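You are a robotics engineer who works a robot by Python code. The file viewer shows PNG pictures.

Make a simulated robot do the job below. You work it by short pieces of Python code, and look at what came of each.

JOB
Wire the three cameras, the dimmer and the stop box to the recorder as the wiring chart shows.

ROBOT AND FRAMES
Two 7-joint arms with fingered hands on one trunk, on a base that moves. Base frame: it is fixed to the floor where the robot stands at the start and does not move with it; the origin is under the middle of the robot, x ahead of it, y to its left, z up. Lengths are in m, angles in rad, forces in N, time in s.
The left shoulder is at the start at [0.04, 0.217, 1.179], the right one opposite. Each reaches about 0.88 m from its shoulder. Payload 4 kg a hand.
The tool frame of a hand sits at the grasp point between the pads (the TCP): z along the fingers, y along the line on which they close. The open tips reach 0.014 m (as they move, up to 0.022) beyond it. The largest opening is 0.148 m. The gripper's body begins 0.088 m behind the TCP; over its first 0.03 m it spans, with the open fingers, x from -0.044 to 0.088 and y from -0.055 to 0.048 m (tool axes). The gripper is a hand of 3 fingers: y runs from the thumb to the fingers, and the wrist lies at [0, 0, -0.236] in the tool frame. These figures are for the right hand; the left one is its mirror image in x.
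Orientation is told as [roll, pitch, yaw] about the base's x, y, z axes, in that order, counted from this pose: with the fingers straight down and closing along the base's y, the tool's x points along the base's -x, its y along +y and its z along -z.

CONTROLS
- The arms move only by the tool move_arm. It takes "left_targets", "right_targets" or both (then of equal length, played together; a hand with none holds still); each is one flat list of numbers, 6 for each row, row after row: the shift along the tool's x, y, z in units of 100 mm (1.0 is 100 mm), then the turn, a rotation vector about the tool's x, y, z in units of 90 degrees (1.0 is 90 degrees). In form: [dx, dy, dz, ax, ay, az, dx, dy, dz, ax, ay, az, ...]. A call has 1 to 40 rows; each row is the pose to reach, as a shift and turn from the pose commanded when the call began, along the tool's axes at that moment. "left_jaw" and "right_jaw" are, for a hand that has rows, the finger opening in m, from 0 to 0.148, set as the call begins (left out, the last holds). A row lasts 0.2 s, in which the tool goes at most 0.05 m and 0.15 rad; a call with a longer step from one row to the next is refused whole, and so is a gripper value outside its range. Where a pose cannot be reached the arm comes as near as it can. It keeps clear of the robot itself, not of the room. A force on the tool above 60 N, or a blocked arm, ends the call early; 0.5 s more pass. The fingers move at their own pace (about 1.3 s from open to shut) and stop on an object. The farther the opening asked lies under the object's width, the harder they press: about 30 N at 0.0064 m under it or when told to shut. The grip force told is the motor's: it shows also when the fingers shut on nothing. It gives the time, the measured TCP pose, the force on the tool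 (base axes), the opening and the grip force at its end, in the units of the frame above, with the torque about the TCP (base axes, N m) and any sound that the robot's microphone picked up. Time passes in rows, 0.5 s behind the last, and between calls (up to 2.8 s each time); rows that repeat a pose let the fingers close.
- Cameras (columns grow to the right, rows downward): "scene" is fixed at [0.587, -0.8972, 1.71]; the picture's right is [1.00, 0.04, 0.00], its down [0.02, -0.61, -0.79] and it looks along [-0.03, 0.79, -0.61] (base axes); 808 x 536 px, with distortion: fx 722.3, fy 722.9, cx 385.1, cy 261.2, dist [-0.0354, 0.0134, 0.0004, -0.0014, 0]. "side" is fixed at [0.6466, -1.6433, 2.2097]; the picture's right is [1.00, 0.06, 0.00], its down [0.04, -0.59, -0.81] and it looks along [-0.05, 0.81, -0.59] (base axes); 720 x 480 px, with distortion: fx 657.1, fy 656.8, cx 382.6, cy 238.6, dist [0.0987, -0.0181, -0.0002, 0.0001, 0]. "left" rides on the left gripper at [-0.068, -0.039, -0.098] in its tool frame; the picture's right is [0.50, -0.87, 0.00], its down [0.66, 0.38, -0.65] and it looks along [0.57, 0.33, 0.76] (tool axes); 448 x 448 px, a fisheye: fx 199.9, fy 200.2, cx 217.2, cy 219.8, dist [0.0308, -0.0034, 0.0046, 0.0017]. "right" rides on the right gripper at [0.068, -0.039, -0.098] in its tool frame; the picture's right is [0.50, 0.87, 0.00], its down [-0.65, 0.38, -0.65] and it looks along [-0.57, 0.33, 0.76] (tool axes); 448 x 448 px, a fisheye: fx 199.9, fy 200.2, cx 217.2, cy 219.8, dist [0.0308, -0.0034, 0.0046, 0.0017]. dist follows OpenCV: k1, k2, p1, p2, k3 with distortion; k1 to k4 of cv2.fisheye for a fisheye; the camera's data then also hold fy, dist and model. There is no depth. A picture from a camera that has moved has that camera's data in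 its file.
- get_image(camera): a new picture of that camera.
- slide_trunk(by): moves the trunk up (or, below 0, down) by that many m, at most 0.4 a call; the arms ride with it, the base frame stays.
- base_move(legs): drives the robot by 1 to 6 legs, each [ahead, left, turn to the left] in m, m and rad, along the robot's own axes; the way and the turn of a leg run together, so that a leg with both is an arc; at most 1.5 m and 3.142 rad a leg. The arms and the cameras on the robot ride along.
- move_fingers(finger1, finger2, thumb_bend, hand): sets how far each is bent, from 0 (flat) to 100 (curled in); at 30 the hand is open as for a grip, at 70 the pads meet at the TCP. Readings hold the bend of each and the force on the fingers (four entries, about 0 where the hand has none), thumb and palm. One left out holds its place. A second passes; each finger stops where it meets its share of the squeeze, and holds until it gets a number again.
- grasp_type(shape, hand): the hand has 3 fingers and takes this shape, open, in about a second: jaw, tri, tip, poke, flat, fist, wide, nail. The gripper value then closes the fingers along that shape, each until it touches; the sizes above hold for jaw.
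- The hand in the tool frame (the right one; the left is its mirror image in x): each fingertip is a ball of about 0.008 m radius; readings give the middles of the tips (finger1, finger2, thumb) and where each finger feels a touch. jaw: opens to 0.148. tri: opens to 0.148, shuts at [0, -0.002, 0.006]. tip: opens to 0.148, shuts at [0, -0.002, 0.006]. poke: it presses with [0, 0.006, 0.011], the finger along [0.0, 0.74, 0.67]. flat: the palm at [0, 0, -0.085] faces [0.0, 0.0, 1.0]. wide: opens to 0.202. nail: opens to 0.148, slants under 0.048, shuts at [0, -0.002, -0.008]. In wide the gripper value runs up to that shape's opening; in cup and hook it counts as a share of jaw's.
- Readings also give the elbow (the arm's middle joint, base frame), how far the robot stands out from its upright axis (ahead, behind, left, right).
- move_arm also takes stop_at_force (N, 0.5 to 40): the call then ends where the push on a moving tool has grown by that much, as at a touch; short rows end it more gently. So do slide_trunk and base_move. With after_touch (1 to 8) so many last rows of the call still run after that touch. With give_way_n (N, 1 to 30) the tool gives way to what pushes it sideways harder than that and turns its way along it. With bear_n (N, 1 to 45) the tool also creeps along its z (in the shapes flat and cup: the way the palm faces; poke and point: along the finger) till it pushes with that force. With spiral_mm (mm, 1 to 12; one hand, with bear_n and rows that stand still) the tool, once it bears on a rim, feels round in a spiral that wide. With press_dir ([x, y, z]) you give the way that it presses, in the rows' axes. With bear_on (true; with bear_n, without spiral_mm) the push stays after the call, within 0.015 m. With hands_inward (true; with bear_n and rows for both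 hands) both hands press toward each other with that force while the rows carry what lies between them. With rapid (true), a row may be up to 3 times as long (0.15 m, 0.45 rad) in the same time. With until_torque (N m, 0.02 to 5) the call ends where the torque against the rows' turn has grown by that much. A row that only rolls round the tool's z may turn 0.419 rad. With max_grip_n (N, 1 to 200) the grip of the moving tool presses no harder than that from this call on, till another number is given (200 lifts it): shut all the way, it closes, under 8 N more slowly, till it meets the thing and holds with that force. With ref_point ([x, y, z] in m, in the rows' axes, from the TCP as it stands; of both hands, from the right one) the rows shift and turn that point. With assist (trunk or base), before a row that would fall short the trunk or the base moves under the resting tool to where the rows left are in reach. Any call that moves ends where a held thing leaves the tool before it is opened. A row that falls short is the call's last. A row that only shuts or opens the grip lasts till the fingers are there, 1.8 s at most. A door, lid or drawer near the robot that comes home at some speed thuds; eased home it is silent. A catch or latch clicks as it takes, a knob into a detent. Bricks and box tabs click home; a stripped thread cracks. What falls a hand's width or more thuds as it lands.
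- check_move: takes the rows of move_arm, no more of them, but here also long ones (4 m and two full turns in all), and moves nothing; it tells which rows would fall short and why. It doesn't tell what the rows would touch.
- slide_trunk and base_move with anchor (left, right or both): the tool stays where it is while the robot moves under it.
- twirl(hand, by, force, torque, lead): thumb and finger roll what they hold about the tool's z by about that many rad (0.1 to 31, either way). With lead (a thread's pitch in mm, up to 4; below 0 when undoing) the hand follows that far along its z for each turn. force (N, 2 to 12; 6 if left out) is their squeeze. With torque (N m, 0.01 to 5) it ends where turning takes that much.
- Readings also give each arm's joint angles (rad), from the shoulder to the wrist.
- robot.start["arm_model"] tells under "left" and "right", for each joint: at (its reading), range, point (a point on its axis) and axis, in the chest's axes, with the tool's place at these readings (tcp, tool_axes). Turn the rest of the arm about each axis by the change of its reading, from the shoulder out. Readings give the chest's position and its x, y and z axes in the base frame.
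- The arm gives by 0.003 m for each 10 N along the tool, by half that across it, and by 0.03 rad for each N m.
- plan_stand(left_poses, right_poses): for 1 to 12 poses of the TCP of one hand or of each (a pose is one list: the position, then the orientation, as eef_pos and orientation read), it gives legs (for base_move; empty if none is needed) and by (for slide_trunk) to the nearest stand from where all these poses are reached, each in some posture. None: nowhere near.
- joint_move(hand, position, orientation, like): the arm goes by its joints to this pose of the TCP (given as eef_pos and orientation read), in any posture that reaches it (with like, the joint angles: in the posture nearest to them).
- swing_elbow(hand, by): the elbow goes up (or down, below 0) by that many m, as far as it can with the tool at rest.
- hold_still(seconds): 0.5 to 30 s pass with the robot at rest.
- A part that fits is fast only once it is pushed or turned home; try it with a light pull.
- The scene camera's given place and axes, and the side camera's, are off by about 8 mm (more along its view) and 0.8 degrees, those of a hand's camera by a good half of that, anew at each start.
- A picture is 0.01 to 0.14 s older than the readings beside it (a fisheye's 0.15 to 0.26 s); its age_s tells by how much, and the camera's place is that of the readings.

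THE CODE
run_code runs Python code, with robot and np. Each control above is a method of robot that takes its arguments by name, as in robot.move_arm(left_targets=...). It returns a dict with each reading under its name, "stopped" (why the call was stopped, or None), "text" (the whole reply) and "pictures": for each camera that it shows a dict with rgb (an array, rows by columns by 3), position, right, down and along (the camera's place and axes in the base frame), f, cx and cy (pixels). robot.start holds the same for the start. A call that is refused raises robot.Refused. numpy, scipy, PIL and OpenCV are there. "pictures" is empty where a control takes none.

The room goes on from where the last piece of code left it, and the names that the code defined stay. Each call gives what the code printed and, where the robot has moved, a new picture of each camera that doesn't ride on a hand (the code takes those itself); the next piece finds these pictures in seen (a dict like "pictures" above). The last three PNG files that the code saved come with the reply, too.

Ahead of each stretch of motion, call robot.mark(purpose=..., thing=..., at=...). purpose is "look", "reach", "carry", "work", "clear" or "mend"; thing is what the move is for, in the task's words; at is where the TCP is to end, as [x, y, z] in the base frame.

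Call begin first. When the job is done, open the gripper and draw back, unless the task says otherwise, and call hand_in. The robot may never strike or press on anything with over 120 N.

Request:
begin()

```text
The code runs in /workdir/runs/start0.
clock: 0.0
left_eef_pos: [0.3903, 0.2298, 1.1023]
left_orientation: [0.0, 0.0, 0.0]
left_contact_force: [0.0, -0.8, 0.2]
left_torque: [0.0, -0.02, -0.01]
left_grip_width: 0.1482
left_gripper_force: 0.1
left_shape: jaw
left_bend: [30.0, 30.0, 30.0]
left_finger forces: [0.0, 0.0, 0.0, 0.1, 0.1, 0.0]
left_fingertips: [[-0.0713, 0.0405, 0.0062], [0.0705, 0.0413, 0.0064], [-0.0002, -0.0817, 0.006]]
left_joint angles: [1.885, 0.871, -1.403, 2.093, -2.014, 2.279, -1.112]
left_elbow: [0.2825, 0.478, 1.2671]
right_eef_pos: [0.3772, -0.0676, 1.1447]
right_orientation: [0.0, 0.002, 0.0]
right_contact_force: [-0.3, -0.2, -0.5]
right_torque: [0.04, -0.02, 0.02]
right_grip_width: 0.1478
right_gripper_force: 0.1
right_shape: jaw
right_bend: [30.0, 30.0, 30.0]
right_finger forces: [0.0, 0.0, 0.1, 0.0, 0.0, 0.0]
right_fingertips: [[0.0718, 0.0406, 0.0057], [-0.0711, 0.041, 0.0061], [0.0001, -0.0813, 0.0057]]
right_joint angles: [1.89, 0.408, -1.269, 1.955, -1.983, 2.325, 2.367]
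right_elbow: [0.3673, -0.3375, 1.2954]
trunk travel left (down, up): [-0.35, 0.156]
robot x, y, heading: [0.0004, -0.0037, 0.001]
stands out: [0.486, 0.276, 0.546, 0.401]
chest position: [0.0047, 0.0016, 1.1781]
chest axes: [[1.0, 0.0, -0.0042], [0.0, 1.0, -0.0008], [0.0042, 0.0008, 1.0]]
at 0 s; pictures: scene, side
```

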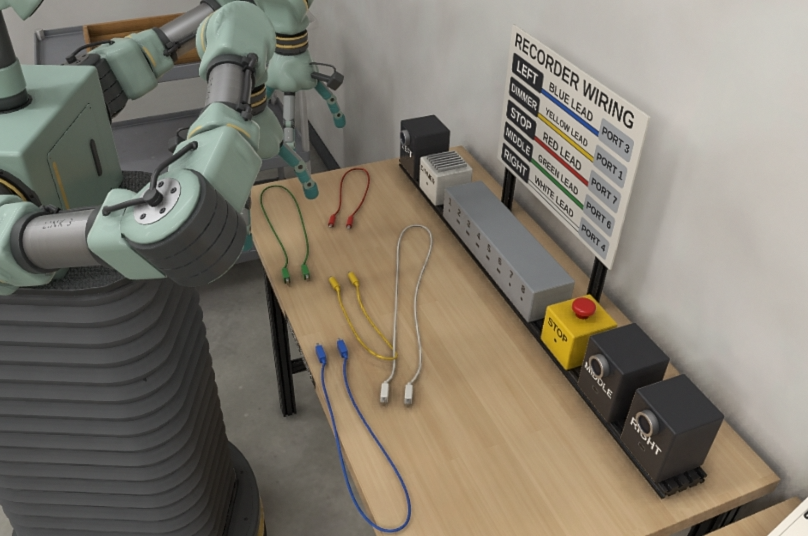

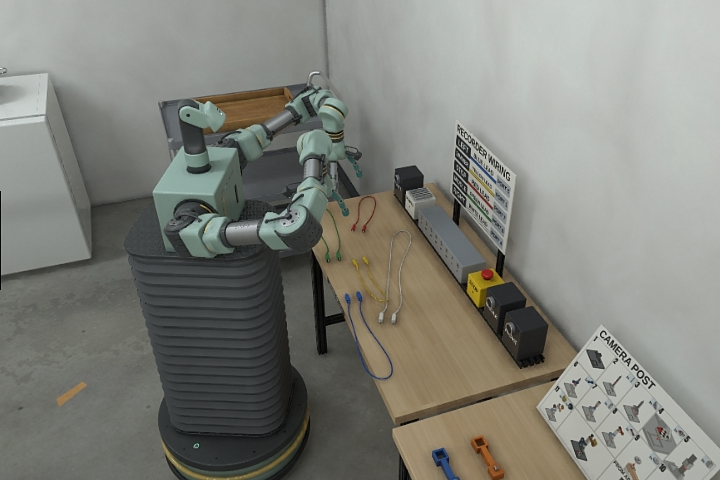

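```python
import cv2, os, json
from PIL import Image
print(robot.start.keys())
for k,v in robot.start['pictures'].items():
    print(k,{a:(b if a!='rgb' else b.shape) for a,b in v.items()})
print(robot.start['arm_model'])
def sv(name,img): Image.fromarray(img).save(name)
def crop(img,x0,y0,x1,y1,s=4):
    return cv2.resize(img[y0:y1,x0:x1],None,fx=s,fy=s,interpolation=cv2.INTER_CUBIC)
S=robot.start['pictures']['scene']
sv('a.png',crop(S['rgb'],380,10,760,510,3))
l=robot.get_image(camera='left'); r=robot.get_image(camera='right')
print(l.keys()); 
print({a:(b if a!='rgb' else b.shape) for a,b in l['pictures']['left'].items()})
sv('l.png',crop(l['pictures']['left']['rgb'],0,0,448,448,2)); sv('r.png',crop(r['pictures']['right']['rgb'],0,0,448,448,2))
```

```text
dict_keys(['stopped', 'text', 'clock', 'left_eef_pos', 'left_orientation', 'left_contact_force', 'left_torque', 'left_grip_width', 'left_gripper_force', 'left_shape', 'left_bend', 'left_finger forces', 'left_fingertips', 'left_joint angles', 'left_elbow', 'right_eef_pos', 'right_orientation', 'right_contact_force', 'right_torque', 'right_grip_width', 'right_gripper_force', 'right_shape', 'right_bend', 'right_finger forces', 'right_fingertips', 'right_joint angles', 'right_elbow', 'trunk travel left (down, up)', 'robot x, y, heading', 'stands out', 'chest position', 'chest axes', 'pictures', 'arm_model'])
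scene {'position': array([ 0.587 , -0.8972,  1.71  ]), 'right': array([0.9992, 0.0393, 0.    ]), 'down': array([ 0.0242, -0.6145, -0.7886]), 'along': array([-0.031 ,  0.788 , -0.6149]), 'f': 722.3, 'cx': 385.1, 'cy': 261.2, 'fy': 722.9, 'dist': array([-0.0354,  0.0134,  0.0004, -0.0014,  0.    ]), 'model': 'radial', 'age_s': 0.099, 'rgb': (536, 808, 3)}
right {'position': array([ 0.3077, -0.1069,  1.2413]), 'right': array([-4.998e-01,  8.661e-01,  4.000e-04]), 'down': array([0.656 , 0.3783, 0.6531]), 'along': array([ 0.5655,  0.3266, -0.7573]), 'f': 199.9, 'cx': 217.2, 'cy': 219.8, 'fy': 200.2, 'dist': array([ 0.0308, -0.0034,  0.0046,  0.0017]), 'model': 'fisheye', 'age_s': 0.198, 'rgb': (448, 448, 3)}
left {'position': array([0.4601, 0.1891, 1.199 ]), 'right': array([-0.4992, -0.8665,  0.0013]), 'down': array([-0.6567,  0.3792,  0.6519]), 'along': array([-0.5654,  0.3245, -0.7584]), 'f': 199.9, 'cx': 217.2, 'cy': 219.8, 'fy': 200.2, 'dist': array([ 0.0308, -0.0034,  0.0046,  0.0017]), 'model': 'fisheye', 'age_s': 0.237, 'rgb': (448, 448, 3)}
side {'position': array([ 0.6466, -1.6433,  2.2097]), 'right': array([0.9981, 0.0623, 0.    ]), 'down': array([ 0.0365, -0.5851, -0.8102]), 'along': array([-0.0505,  0.8086, -0.5862]), 'f': 657.1, 'cx': 382.6, 'cy': 238.6, 'fy': 656.8, 'dist': array([ 0.0987, -0.0181, -0.0002,  0.0001,  0.    ]), 'model': 'radial', 'age_s': 0.119, 'rgb': (480, 720, 3)}
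{'left': {'at': [1.88408, 0.87057, -1.40342, 2.09265, -2.01411, 2.2794, -1.11177], 'range': [[-1.15192, 2.96706], [-0.40143, 2.56563], [-2.56563, 2.56563], [0.03491, 2.51327], [-2.86234, 2.86234], [-2.86234, 2.86234], [-3.00197, 3.00197]], 'point': [[0.035, 0.1455, 0.0011], [0.035, 0.2156, 0.0011], [0.1021, 0.2994, 0.0233], [0.2786, 0.4757, 0.0867], [0.3285, 0.4033, 0.1192], [0.3796, 0.2272, 0.1646], [0.3801, 0.2271, 0.1096]], 'axis': [[0.0, -1.0, -0.0008], [-0.3123, -0.0008, 0.95], [-0.6122, -0.7645, -0.2019], [0.4289, -0.1066, -0.897], [-0.2706, 0.9322, -0.2402], [0.3795, 0.7764, 0.5032], [-0.0084, 0.0002, 1.0]], 'slides': [False, False, False, False, False, False, False], 'tcp': [0.3816, 0.2271, -0.0711], 'tool_axes': [[-1.0, 0.0001, -0.0084], [0.0001, 1.0, -0.0002], [0.0084, -0.0002, -1.0]]}, 'right': {'at': [1.89089, 0.40823, -1.26938, 1.95564, -1.98304, 2.32495, 2.36614], 'range': [[-1.15192, 2.96706], [-0.40143, 2.56563], [-2.56563, 2.56563], [0.03491, 2.51327], [-2.86234, 2.86234], [-2.86234, 2.86234], [-3.00197, 3.00197]], 'point': [[0.035, -0.1474, 0.0009], [0.035, -0.2175, 0.0008], [0.1303, -0.261, 0.0328], [0.3607, -0.3362, 0.1196], [0.3807, -0.252, 0.1558], [0.3654, -0.0704, 0.2056], [0.3658, -0.0704, 0.1506]], 'axis': [[0.0, -1.0, -0.0008], [0.3187, 0.0008, -0.9479], [0.87, -0.3972, 0.2922], [-0.416, -0.2731, 0.8673], [-0.0812, 0.9612, 0.2637], [-0.6148, 0.6067, -0.5039], [0.0072, 0.0011, -1.0]], 'slides': [False, False, False, False, False, False, False], 'tcp': [0.367, -0.0702, -0.0301], 'tool_axes': [[-1.0, 0.0, -0.0072], [0.0, 1.0, 0.0011], [0.0072, 0.0011, -1.0]]}}
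dict_keys(['stopped', 'text', 'taken', 'pictures'])
{'position': array([0.4601, 0.1891, 1.199 ]), 'right': array([-0.4992, -0.8665,  0.0013]), 'down': array([-0.6567,  0.3792,  0.6519]), 'along': array([-0.5654,  0.3245, -0.7584]), 'f': 199.9, 'cx': 217.2, 'cy': 219.8, 'fy': 200.2, 'dist': array([ 0.0308, -0.0034,  0.0046,  0.0017]), 'model': 'fisheye', 'age_s': 0.237, 'rgb': (448, 448, 3)}
at 0 s; pictures: a.png, l.png, r.png
```

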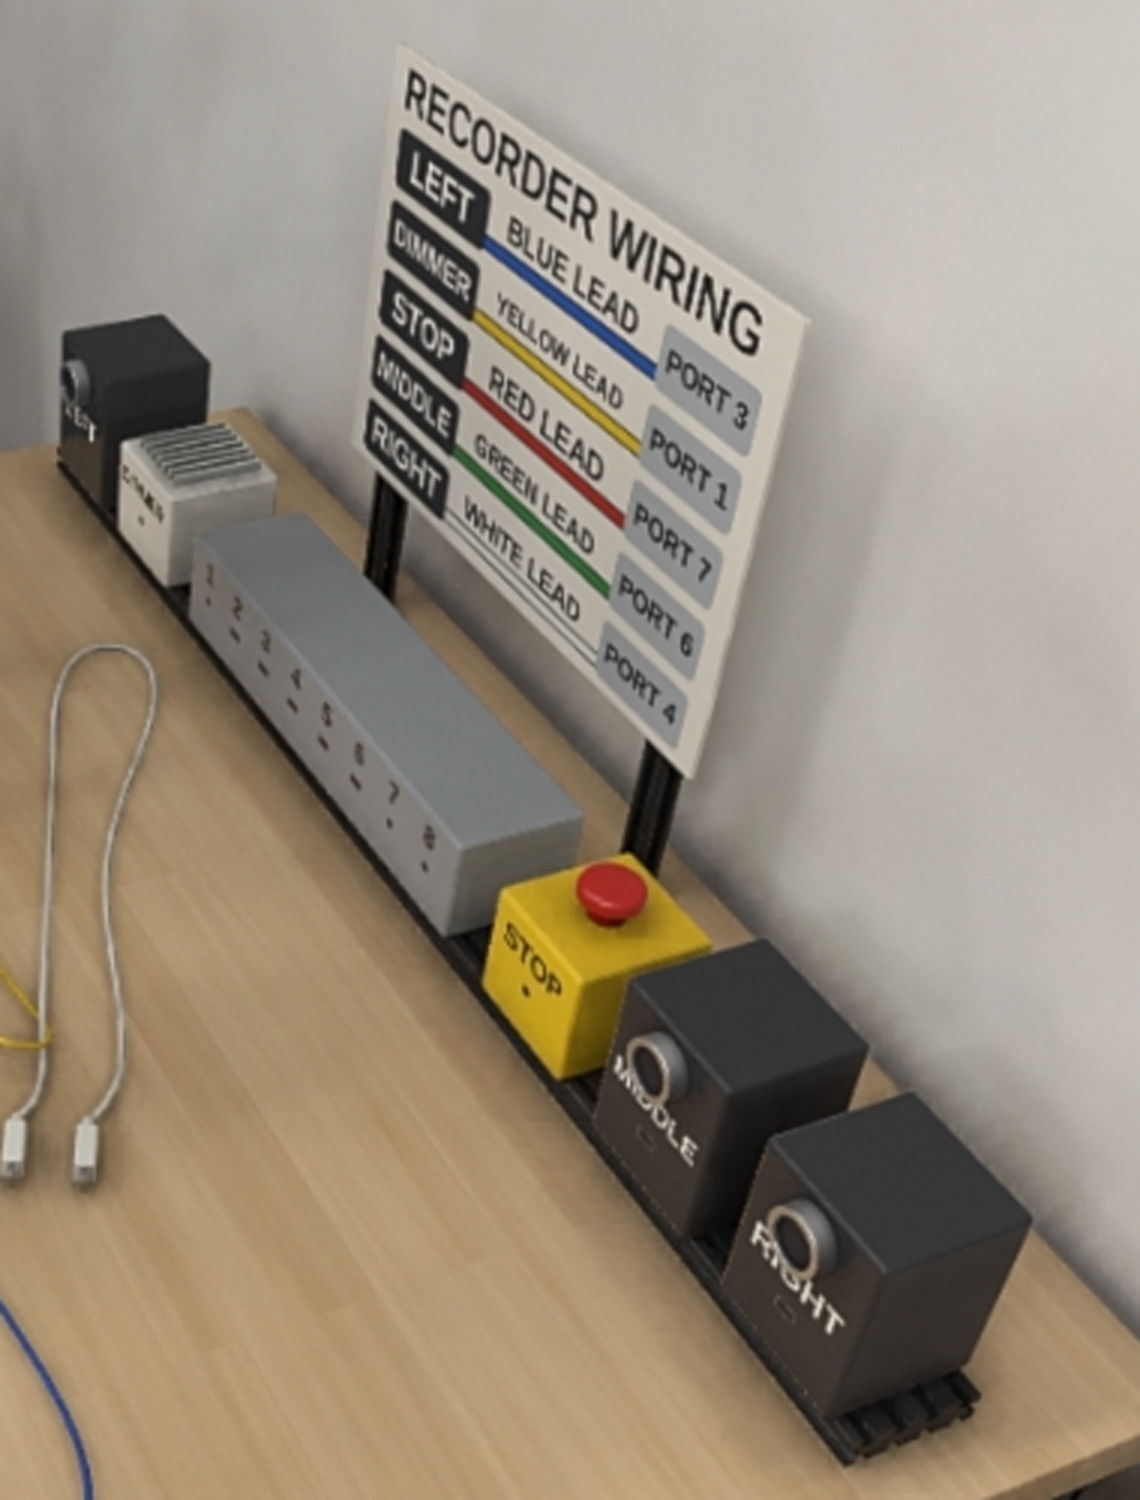

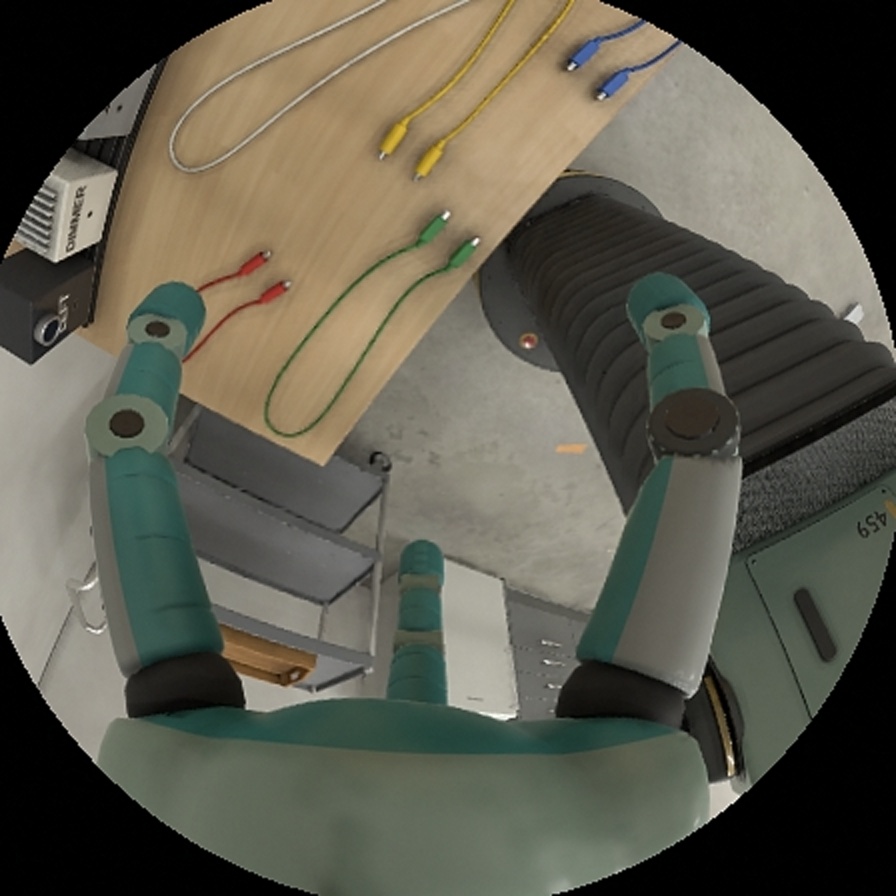

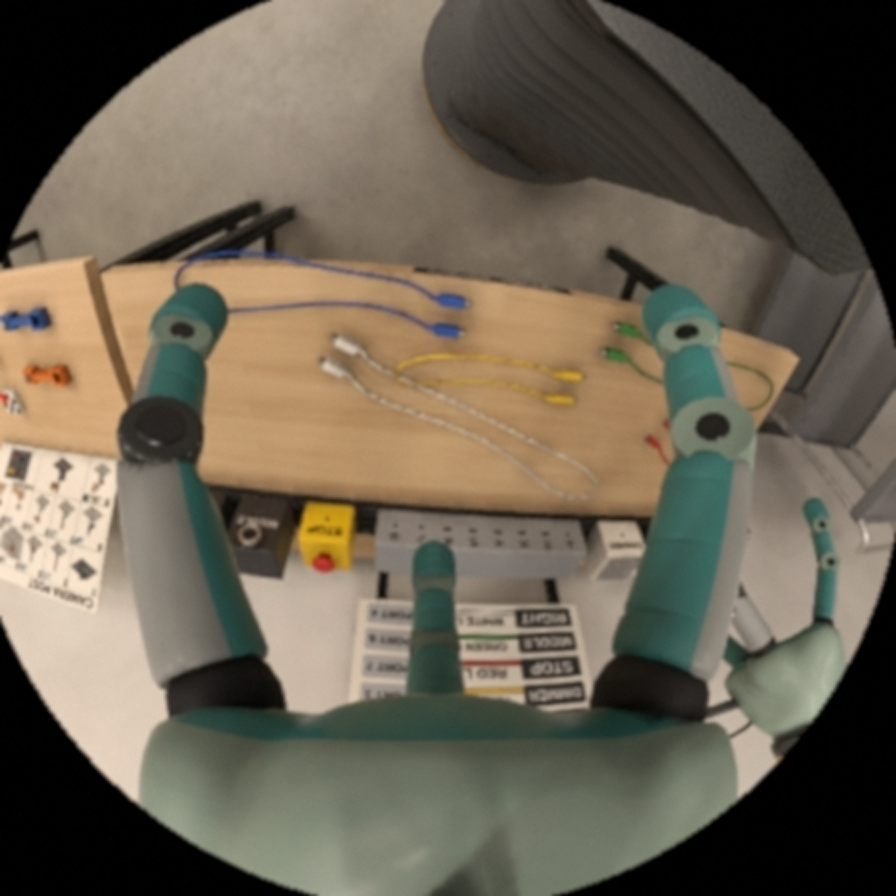

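```python
from scipy.spatial.transform import Rotation as Rot
from scipy.optimize import least_squares
np.set_printoptions(precision=4,suppress=True,linewidth=160)
def camR(c): return np.array([c['right'],c['down'],c['along']])  # base->cam
def proj(c,P):
    P=np.atleast_2d(np.array(P,float)); X=(P-c['position'])@camR(c).T
    if c['model']=='fisheye':
        r=np.hypot(X[:,0],X[:,1]); th=np.arctan2(r,X[:,2]); k=c['dist']
        td=th*(1+k[0]*th**2+k[1]*th**4+k[2]*th**6+k[3]*th**8); s=td/np.maximum(r,1e-12)
        return np.c_[c['f']*s*X[:,0]+c['cx'],c['fy']*s*X[:,1]+c['cy']]
    K=np.array([[c['f'],0,c['cx']],[0,c['fy'],c['cy']],[0,0,1]])
    return cv2.projectPoints(X,np.zeros(3),np.zeros(3),K,np.array(c['dist']))[0][:,0]
def ray(c,uv):
    uv=np.atleast_2d(np.array(uv,float))
    if c['model']=='fisheye':
        x=(uv[:,0]-c['cx'])/c['f']; y=(uv[:,1]-c['cy'])/c['fy']; td=np.hypot(x,y); k=c['dist']; th=td.copy()
        for _ in range(20):
            f=th*(1+k[0]*th**2+k[1]*th**4+k[2]*th**6+k[3]*th**8)-td
            th-=f/(1+3*k[0]*th**2+5*k[1]*th**4+7*k[2]*th**6+9*k[3]*th**8)
        s=np.sin(th)/np.maximum(td,1e-12); d=np.c_[x*s,y*s,np.cos(th)]
    else:
        K=np.array([[c['f'],0,c['cx']],[0,c['fy'],c['cy']],[0,0,1]])
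        p=cv2.undistortPoints(uv[:,None,:],K,np.array(c['dist']))[:,0]; d=np.c_[p,np.ones(len(p))]
    d=d@np.linalg.inv(camR(c)).T
    return d/np.linalg.norm(d,axis=1)[:,None]
def onz(c,uv,z):
    d=ray(c,uv); t=(z-c['position'][2])/d[:,2]; return c['position']+d*t[:,None]
def tri(obs):
    A=np.zeros((3,3)); b=np.zeros(3)
    for c,uv in obs:
        d=ray(c,uv)[0]; M=np.eye(3)-np.outer(d,d); A+=M; b+=M@c['position']
    p=np.linalg.solve(A,b)
    return p,[ (proj(c,p)[0]-uv).round(1) for c,uv in obs]
S=robot.start['pictures']['scene']; D=robot.start['pictures']['side']; L0=robot.start['pictures']['left']; R0=robot.start['pictures']['right']
def gridcrop(img,x0,y0,x1,y1,s=6,step=10):
    o=crop(img,x0,y0,x1,y1,s).copy()
    for x in range((x0//step+1)*step,x1,step):
        X=int((x-x0+.5)*s); cv2.line(o,(X,0),(X,8),(255,0,255),1); cv2.putText(o,str(x),(X-12,20),0,.35,(255,0,255),1)
    for y in range((y0//step+1)*step,y1,step):
        Y=int((y-y0+.5)*s); cv2.line(o,(0,Y),(8,Y),(255,0,255),1); cv2.putText(o,str(y),(10,Y+4),0,.35,(255,0,255),1)
    return o
sv('a.png',gridcrop(S['rgb'],240,150,450,420,5))
sv('l.png',gridcrop(L0['rgb'],100,0,350,180,5))
sv('r.png',gridcrop(R0['rgb'],100,120,400,310,5))
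```

```text
at 0 s; pictures: a.png, l.png, r.png
```

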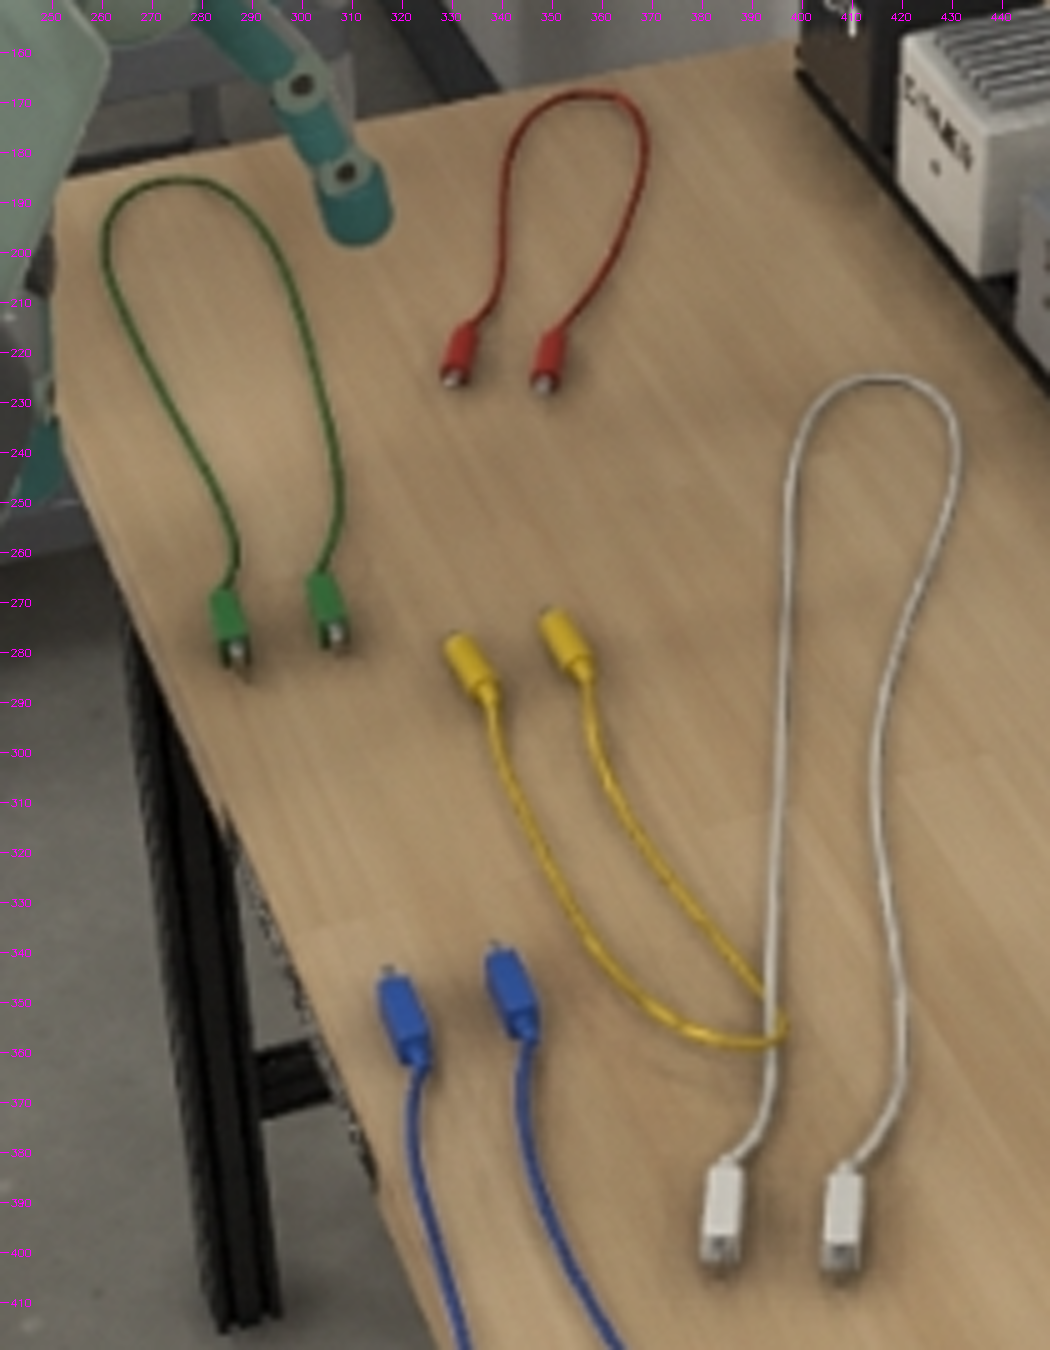

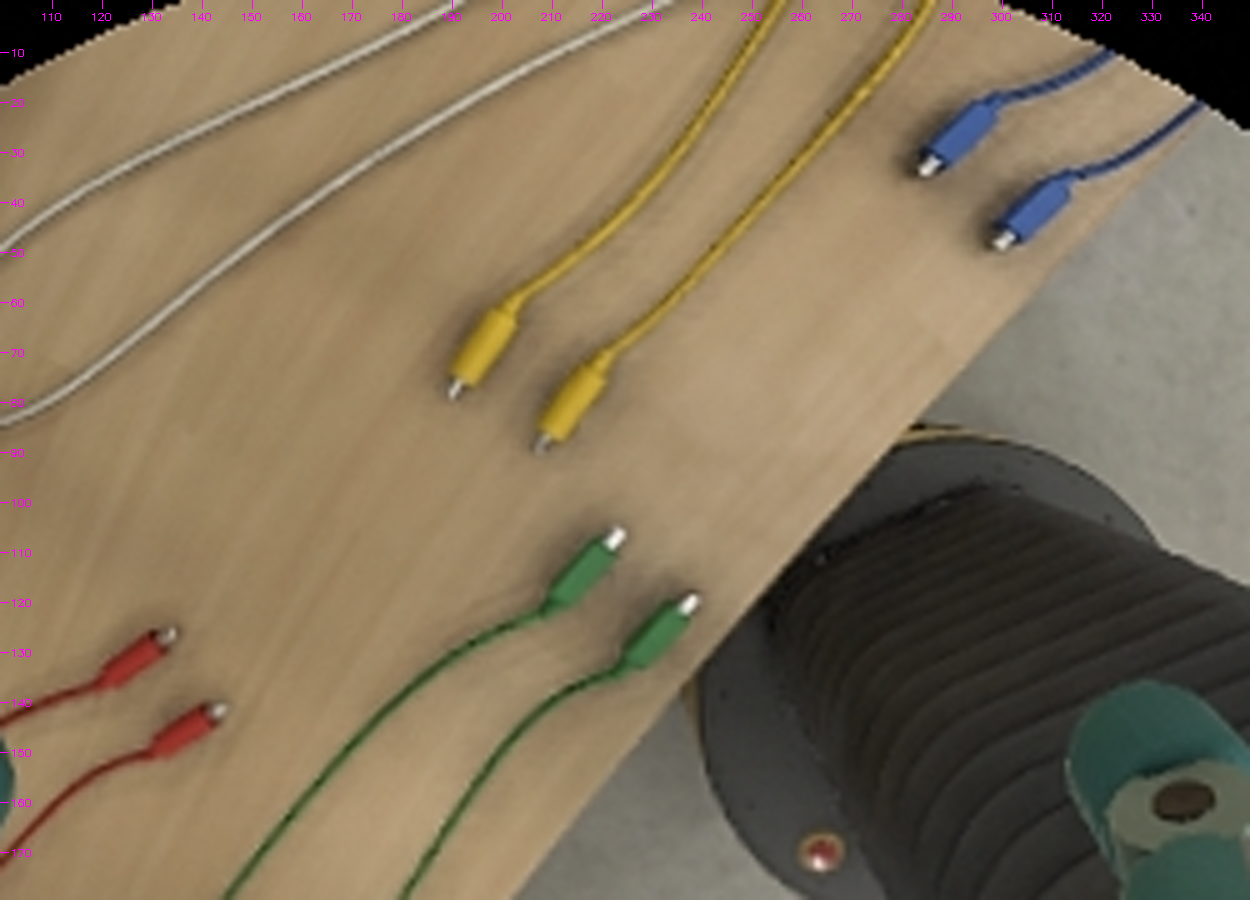

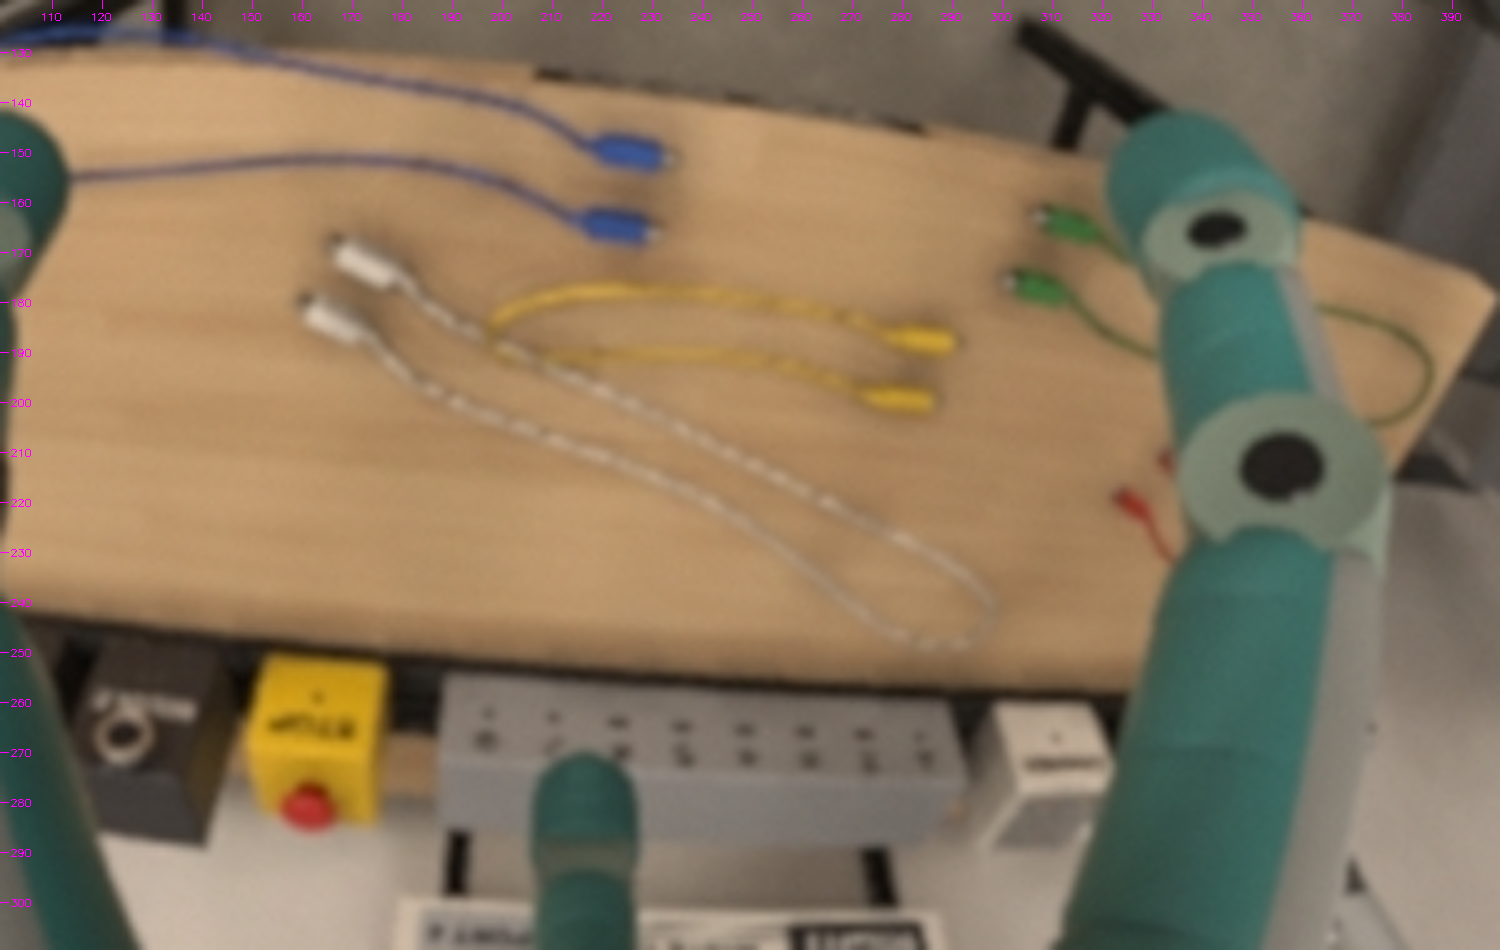

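```python
sv('a.png',gridcrop(D['rgb'],300,160,560,390,5))
sv('b.png',gridcrop(S['rgb'],390,105,600,345,6))
sv('c.png',gridcrop(S['rgb'],520,280,740,510,6))
```

```text
at 0 s; pictures: a.png, b.png, c.png
```

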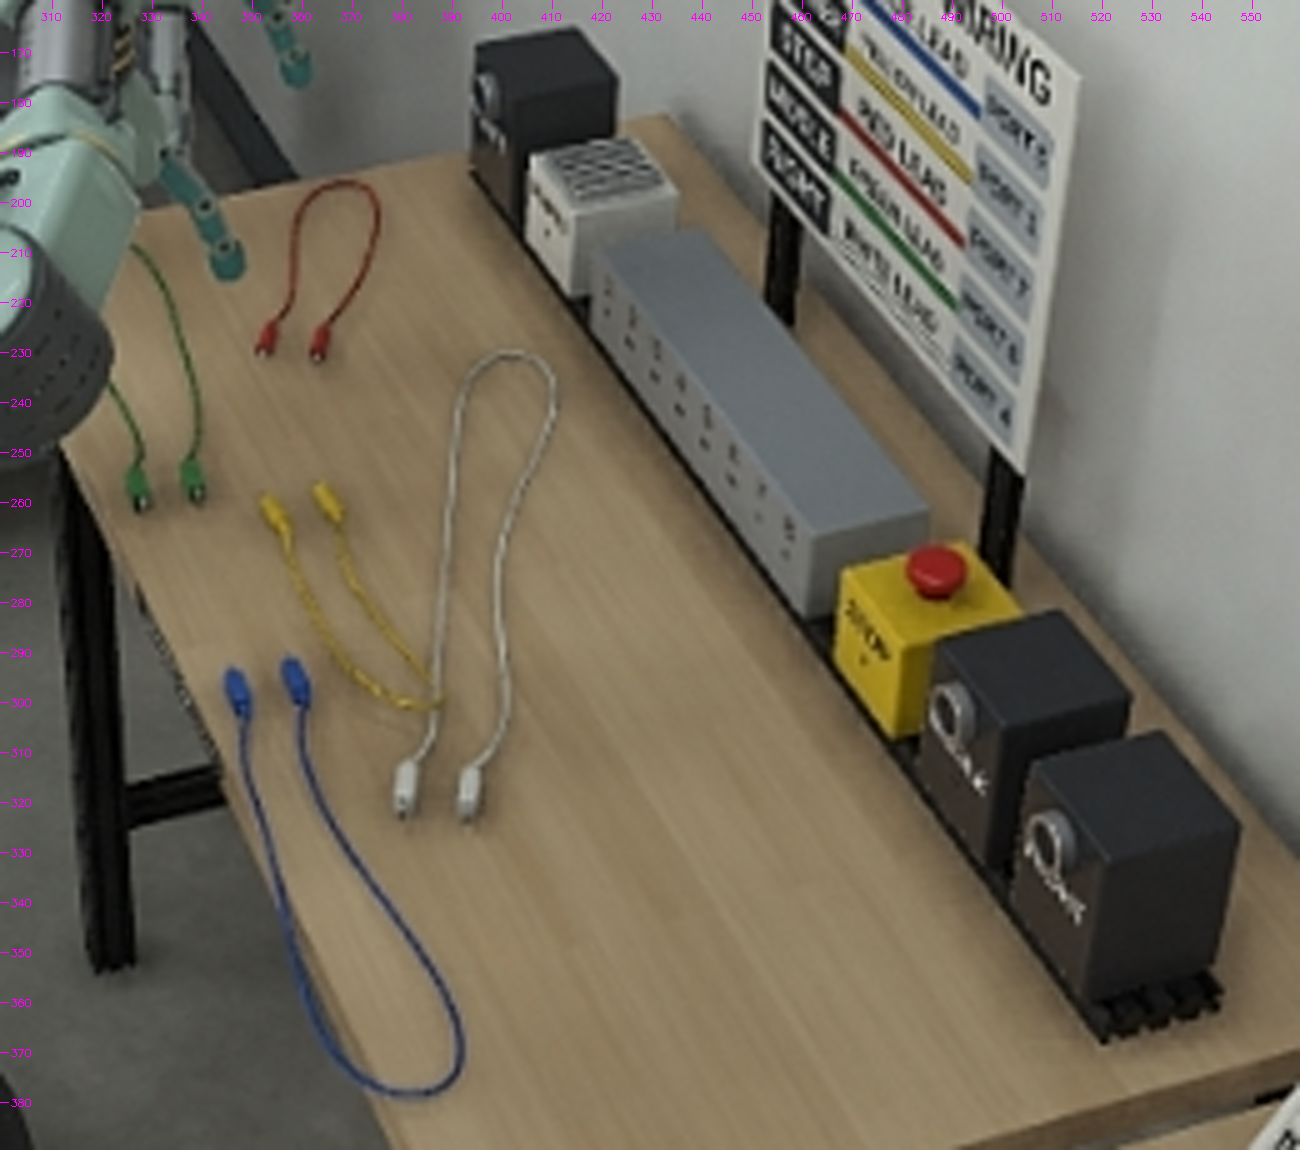

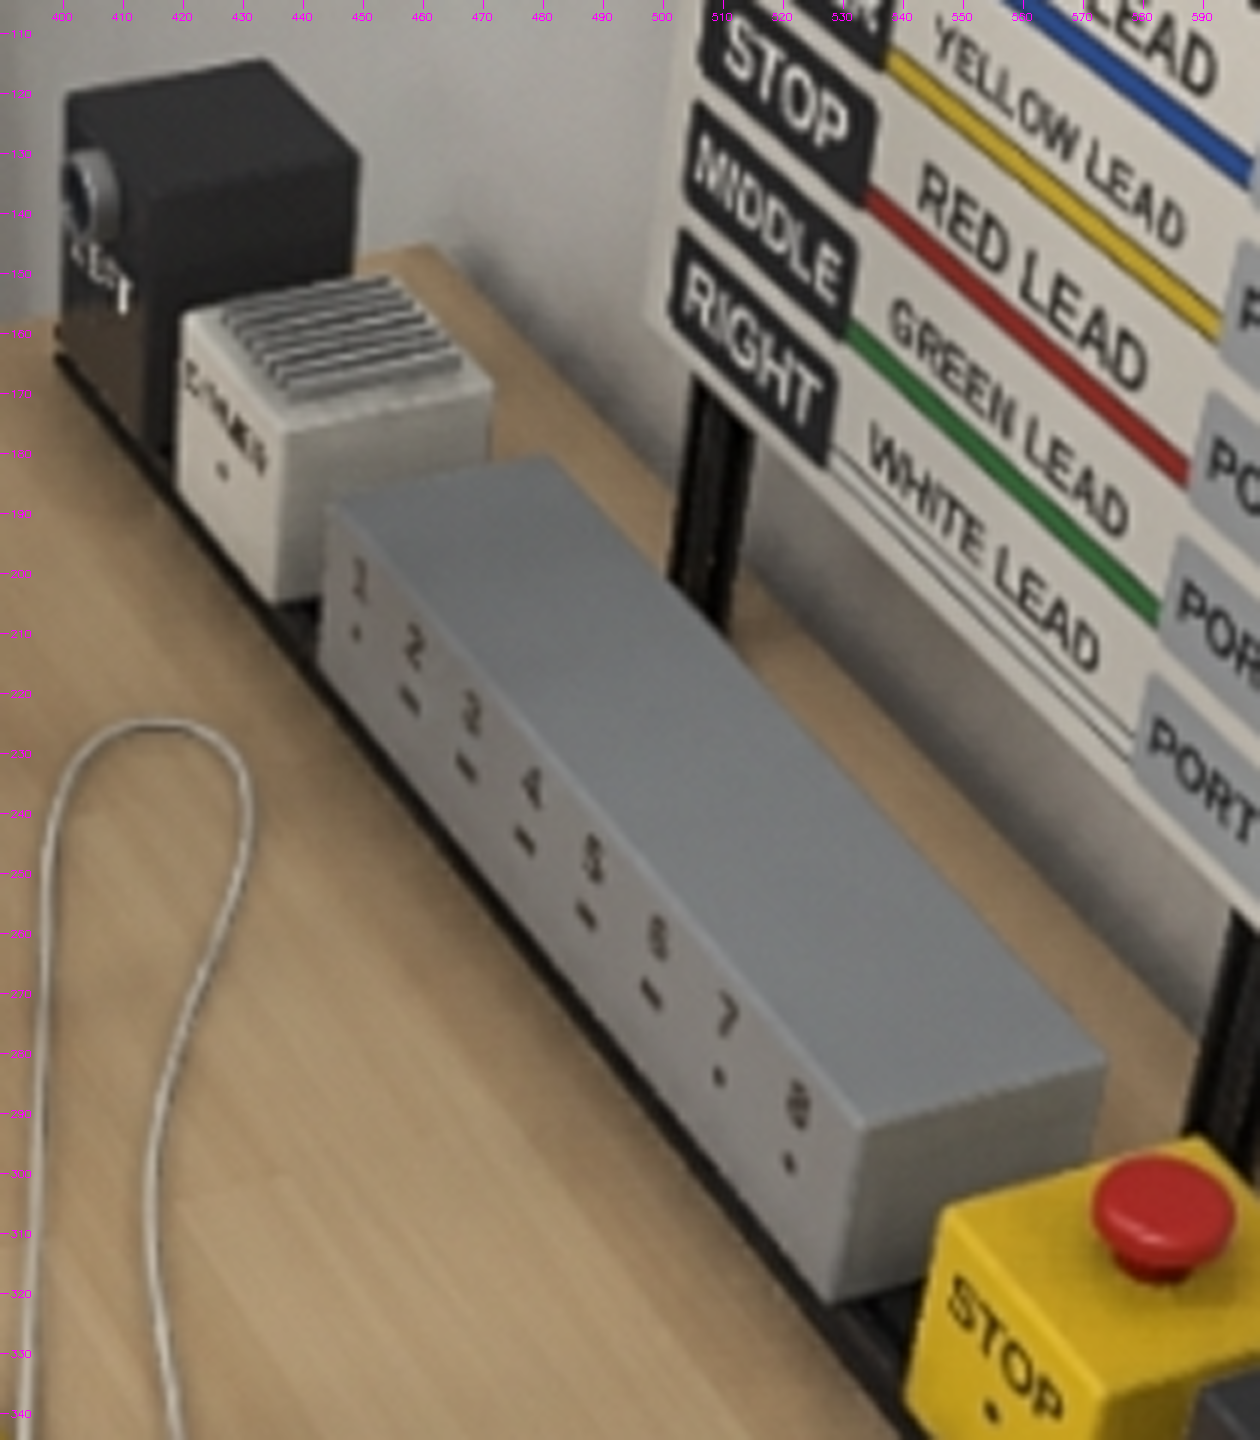

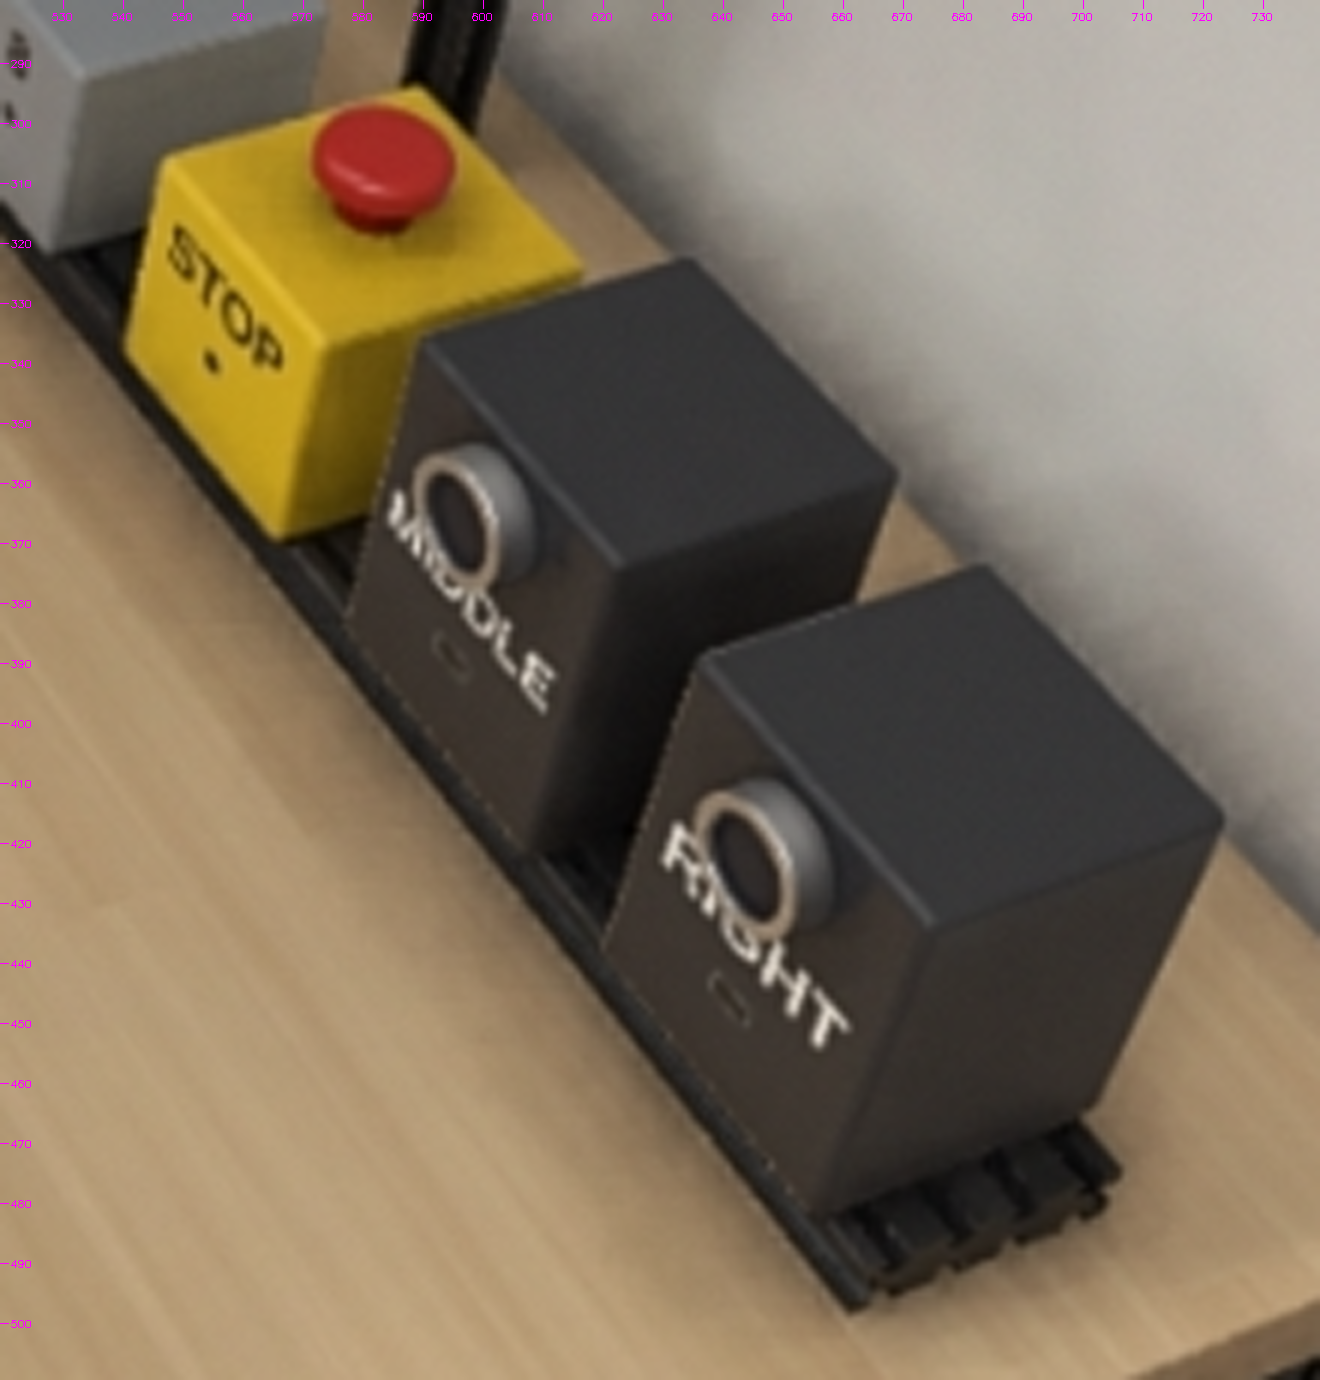

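```python
def cv_(pts,x0,y0,s): return {k:np.array([x0+v[0]/s-.5,y0+v[1]/s-.5]) for k,v in pts.items()}
oS=cv_(dict(g1=(229,620),g2=(326,603),y1=(469,664),y2=(566,640),b1=(403,1010),b2=(511,985),w1=(722,1205),w2=(843,1210),r1=(459,350),r2=(549,358)),240,150,5)
oS.update(cv_(dict(p1=(356,634),p2=(409,700),p3=(467,768),p4=(525,840),p5=(587,915),p6=(652,994),p7=(719,1077),p8=(789,1163),dim=(223,471),stop=(992,1412),btn=(1163,1207),recA=(862,1128),recB=(1105,1055),recC=(325,500),recD=(548,455)),390,105,6))
oS.update(cv_(dict(mid=(452,655),rig=(729,998),rA=(932,927),rB=(1224,818),rC=(703,655),rD=(985,565),mA=(622,568),mB=(897,475)),520,280,6))
oL=cv_(dict(y2=(484,345),y1=(573,402),g2=(583,574),g1=(657,640),b2=(958,138),b1=(1035,210),r2=(133,660),r1=(183,730)),100,0,5)
oL['dim']=np.array([44.3,107.0])
oR=cv_(dict(b1=(629,153),b2=(615,227),w1=(364,265),w2=(333,320),y1=(925,340),y2=(903,399),g1=(1068,224),g2=(1040,288),r2=(1132,503),p8=(489,713),p7=(553,718),p6=(618,722),p5=(682,727),p4=(746,730),p3=(806,733),p2=(864,735),p1=(920,737),dim=(1056,738),stop=(318,697),btn=(309,808)),100,120,5)
oD=cv_(dict(g1=(138,485),g2=(193,476),y1=(273,510),y2=(329,500),b1=(237,689),b2=(295,678),w1=(405,785),w2=(469,790),r1=(267,338),r2=(320,342),p1=(607,313),p2=(630,343),p3=(654,376),p4=(679,408),p5=(704,443),p6=(731,479),p7=(758,517),p8=(785,555),dim=(548,233),stop=(864,661),btn=(936,570),recA=(815,536),recB=(927,511),recC=(591,247),recD=(700,229),rA=(1111,862),rB=(1240,826),rC=(1033,763),rD=(1160,732),mA=(1006,729),mB=(1131,697)),300,160,5)
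def adj(c,p):
    c=dict(c); R=Rot.from_rotvec(p[3:6]).as_matrix(); c['position']=c['position']+p[:3]
    for k in('right','down','along'): c[k]=R@c[k]
    return c
cams=[S,D,L0,R0]; ob=[oS,oD,oL,oR]
names=[k for k in oS if sum(k in o for o in ob)>=2]
P0={k:tri([(c,o[k]) for c,o in zip(cams,ob) if k in o])[0] for k in names}
sig=[(.006,.009),(.006,.009),(.003,.005),(.003,.005)]
def res(x):
    r=[]
    for i,(c,o) in enumerate(zip(cams,ob)):
        p=x[6*i:6*i+6]; cc=adj(c,p); r+=list(p[:3]/sig[i][0])+list(p[3:]/sig[i][1])
        ks=[k for k in names if k in o]; Pp=np.array([x[24+3*names.index(k):27+3*names.index(k)] for k in ks])
        r+=list(((proj(cc,Pp)-np.array([o[k] for k in ks]))/0.4).ravel())
    return np.array(r)
x0=np.r_[np.zeros(24),np.concatenate([P0[k] for k in names])]
so=least_squares(res,x0,loss='soft_l1'); x=so.x
print(x[:24].reshape(4,6), np.sqrt(np.mean(so.fun**2)))
P={k:x[24+3*i:27+3*i] for i,k in enumerate(names)}
for k in names: print(k,P[k],P0[k])
```

```text
[[-0.     -0.0055 -0.0058 -0.0021 -0.0088 -0.0037]
 [ 0.0032  0.0015  0.003   0.0041 -0.0057 -0.0059]
 [-0.0011 -0.0022 -0.     -0.0005  0.0006 -0.0025]
 [ 0.0004  0.0042  0.0004  0.0004  0.0006  0.0024]] 0.4167548904115543
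g1 [0.3543 0.2146 0.7897] [0.3461 0.2138 0.7888]
g2 [0.3923 0.2272 0.7899] [0.3842 0.2255 0.7905]
y1 [0.4534 0.1956 0.7866] [0.4453 0.1925 0.7894]
y2 [0.4906 0.2123 0.7859] [0.4825 0.2083 0.7895]
b1 [0.4477 0.0003 0.7891] [ 0.44   -0.0016  0.7901]
b2 [0.4846 0.0158 0.7876] [0.4767 0.0136 0.7891]
w1 [ 0.564  -0.0859  0.7893] [ 0.5515 -0.0934  0.7984]
w2 [ 0.6043 -0.087   0.7891] [ 0.5911 -0.0946  0.7977]
r1 [0.4293 0.41   0.7878] [0.4172 0.412  0.7857]
r2 [0.4688 0.409  0.7854] [0.46   0.398  0.7945]
p1 [0.686  0.3936 0.8327] [0.6669 0.3606 0.854 ]
p2 [0.7032 0.3532 0.8329] [0.6841 0.3238 0.8527]
p3 [0.7213 0.3138 0.8324] [0.7021 0.2873 0.8507]
p4 [0.7388 0.2738 0.8321] [0.7198 0.2504 0.8492]
p5 [0.7563 0.2318 0.8332] [0.7374 0.2109 0.8488]
p6 [0.7742 0.1916 0.8325] [0.7555 0.1731 0.8468]
p7 [0.7918 0.1506 0.8325] [0.7734 0.1343 0.8455]
p8 [0.8093 0.1108 0.8321] [0.7909 0.0963 0.8441]
dim [0.6392 0.5025 0.8317] [0.6239 0.475  0.851 ]
stop [0.8559 0.0036 0.8321] [ 0.8384 -0.0067  0.8416]
btn [0.8973 0.0227 0.8948] [0.8791 0.0119 0.9027]
recA [0.8253 0.0913 0.8636] [0.807  0.0778 0.8731]
recB [0.9004 0.116  0.8736] [0.8778 0.0868 0.8931]
recC [0.6725 0.4117 0.8776] [0.6456 0.0882 1.0836]
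recD [0.7527 0.4317 0.886 ] [0.7172 0.2003 1.029 ]
rA [ 0.9733 -0.2541  0.9068] [ 0.9625 -0.2439  0.8949]
rB [ 1.0489 -0.2244  0.9128] [ 1.0356 -0.2202  0.9068]
rC [ 0.9376 -0.1757  0.9105] [ 0.925  -0.1682  0.9014]
rD [ 1.0144 -0.1461  0.9138] [ 0.9989 -0.1461  0.9116]
mA [ 0.9244 -0.1467  0.9099] [ 0.9113 -0.1401  0.902 ]
mB [ 1.0016 -0.1138  0.9121] [ 0.9853 -0.1159  0.9118]
at 0 s; pictures: none, as the robot has not moved
```

```python
Sc,Dc,Lc,Rc=[adj(c,x[6*i:6*i+6]) for i,c in enumerate(cams)]
def ortho(c,center,ex,ey,w,h,res=0.0002,interp=cv2.INTER_CUBIC,img=None):
    ex=np.array(ex,float); ey=np.array(ey,float)
    a=(np.arange(int(w/res))-int(w/res)/2+.5)*res; b=(np.arange(int(h/res))-int(h/res)/2+.5)*res
    A,B=np.meshgrid(a,b); Pp=np.array(center)+A.reshape(-1,1)*ex+B.reshape(-1,1)*ey
    uv=proj(c,Pp).astype(np.float32).reshape(len(b),len(a),2)
    return cv2.remap(c['rgb'] if img is None else img,uv[...,0],uv[...,1],interp)
def zoom(c,uv,r=16,s=12):
    u,v=int(round(uv[0])),int(round(uv[1])); im=cv2.copyMakeBorder(c['rgb'],r,r,r,r,0)
    return cv2.resize(im[v:v+2*r,u:u+2*r],None,fx=s,fy=s,interpolation=cv2.INTER_LANCZOS4)
rows=[np.hstack([zoom(S,oS[k]) for k in ('g1','g2','w1','w2')]),np.hstack([zoom(S,oS[k]) for k in ('b1','b2','r1','y1')]),np.hstack([zoom(L0,oL[k]) for k in ('g1','b1','r1','y2')])]
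sv('a.png',np.vstack(rows))
th=np.radians(23.56); U=np.array([np.cos(th),np.sin(th),0]); V=np.array([-np.sin(th),np.cos(th),0]); Z=np.array([0,0,1.])
def T(u,v,z): return u*U+v*V+z*Z
def uvz(p): p=np.array(p); return np.array([p@U,p@V,p[2]])
for k in names: print(k,uvz(P[k]))
sv('b.png',ortho(Sc,T(.6,-.12,.785),-V,-U,1.2,.6,.0008))
sv('c.png',ortho(Lc,T(.55,0.1,.789),-V,-U,.7,.4,.0005))
```

```text
g1 [0.4106 0.0551 0.7897]
g2 [0.4504 0.0515 0.7899]
y1 [ 0.4938 -0.002   0.7866]
y2 [ 0.5346 -0.0015  0.7859]
b1 [ 0.4106 -0.1786  0.7891]
b2 [ 0.4505 -0.1792  0.7876]
w1 [ 0.4826 -0.3042  0.7893]
w2 [ 0.5191 -0.3213  0.7891]
r1 [0.5573 0.2042 0.7878]
r2 [0.5932 0.1875 0.7854]
p1 [0.7861 0.0866 0.8327]
p2 [0.7858 0.0427 0.8329]
p3 [ 0.7866 -0.0007  0.8324]
p4 [ 0.7866 -0.0443  0.8321]
p5 [ 0.7859 -0.0899  0.8332]
p6 [ 0.7863 -0.1339  0.8325]
p7 [ 0.786  -0.1784  0.8325]
p8 [ 0.7861 -0.2219  0.8321]
dim [0.7868 0.2051 0.8317]
stop [ 0.786  -0.3388  0.8321]
btn [ 0.8316 -0.3378  0.8948]
recA [ 0.7929 -0.2462  0.8636]
recB [ 0.8717 -0.2535  0.8736]
recC [0.7811 0.1086 0.8776]
recD [0.8625 0.0948 0.886 ]
rA [ 0.7906 -0.6219  0.9068]
rB [ 0.8718 -0.625   0.9128]
rC [ 0.7892 -0.5358  0.9105]
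rD [ 0.8714 -0.5394  0.9138]
mA [ 0.7887 -0.5039  0.9099]
mB [ 0.8726 -0.5046  0.9121]
at 0 s; pictures: a.png, b.png, c.png
```

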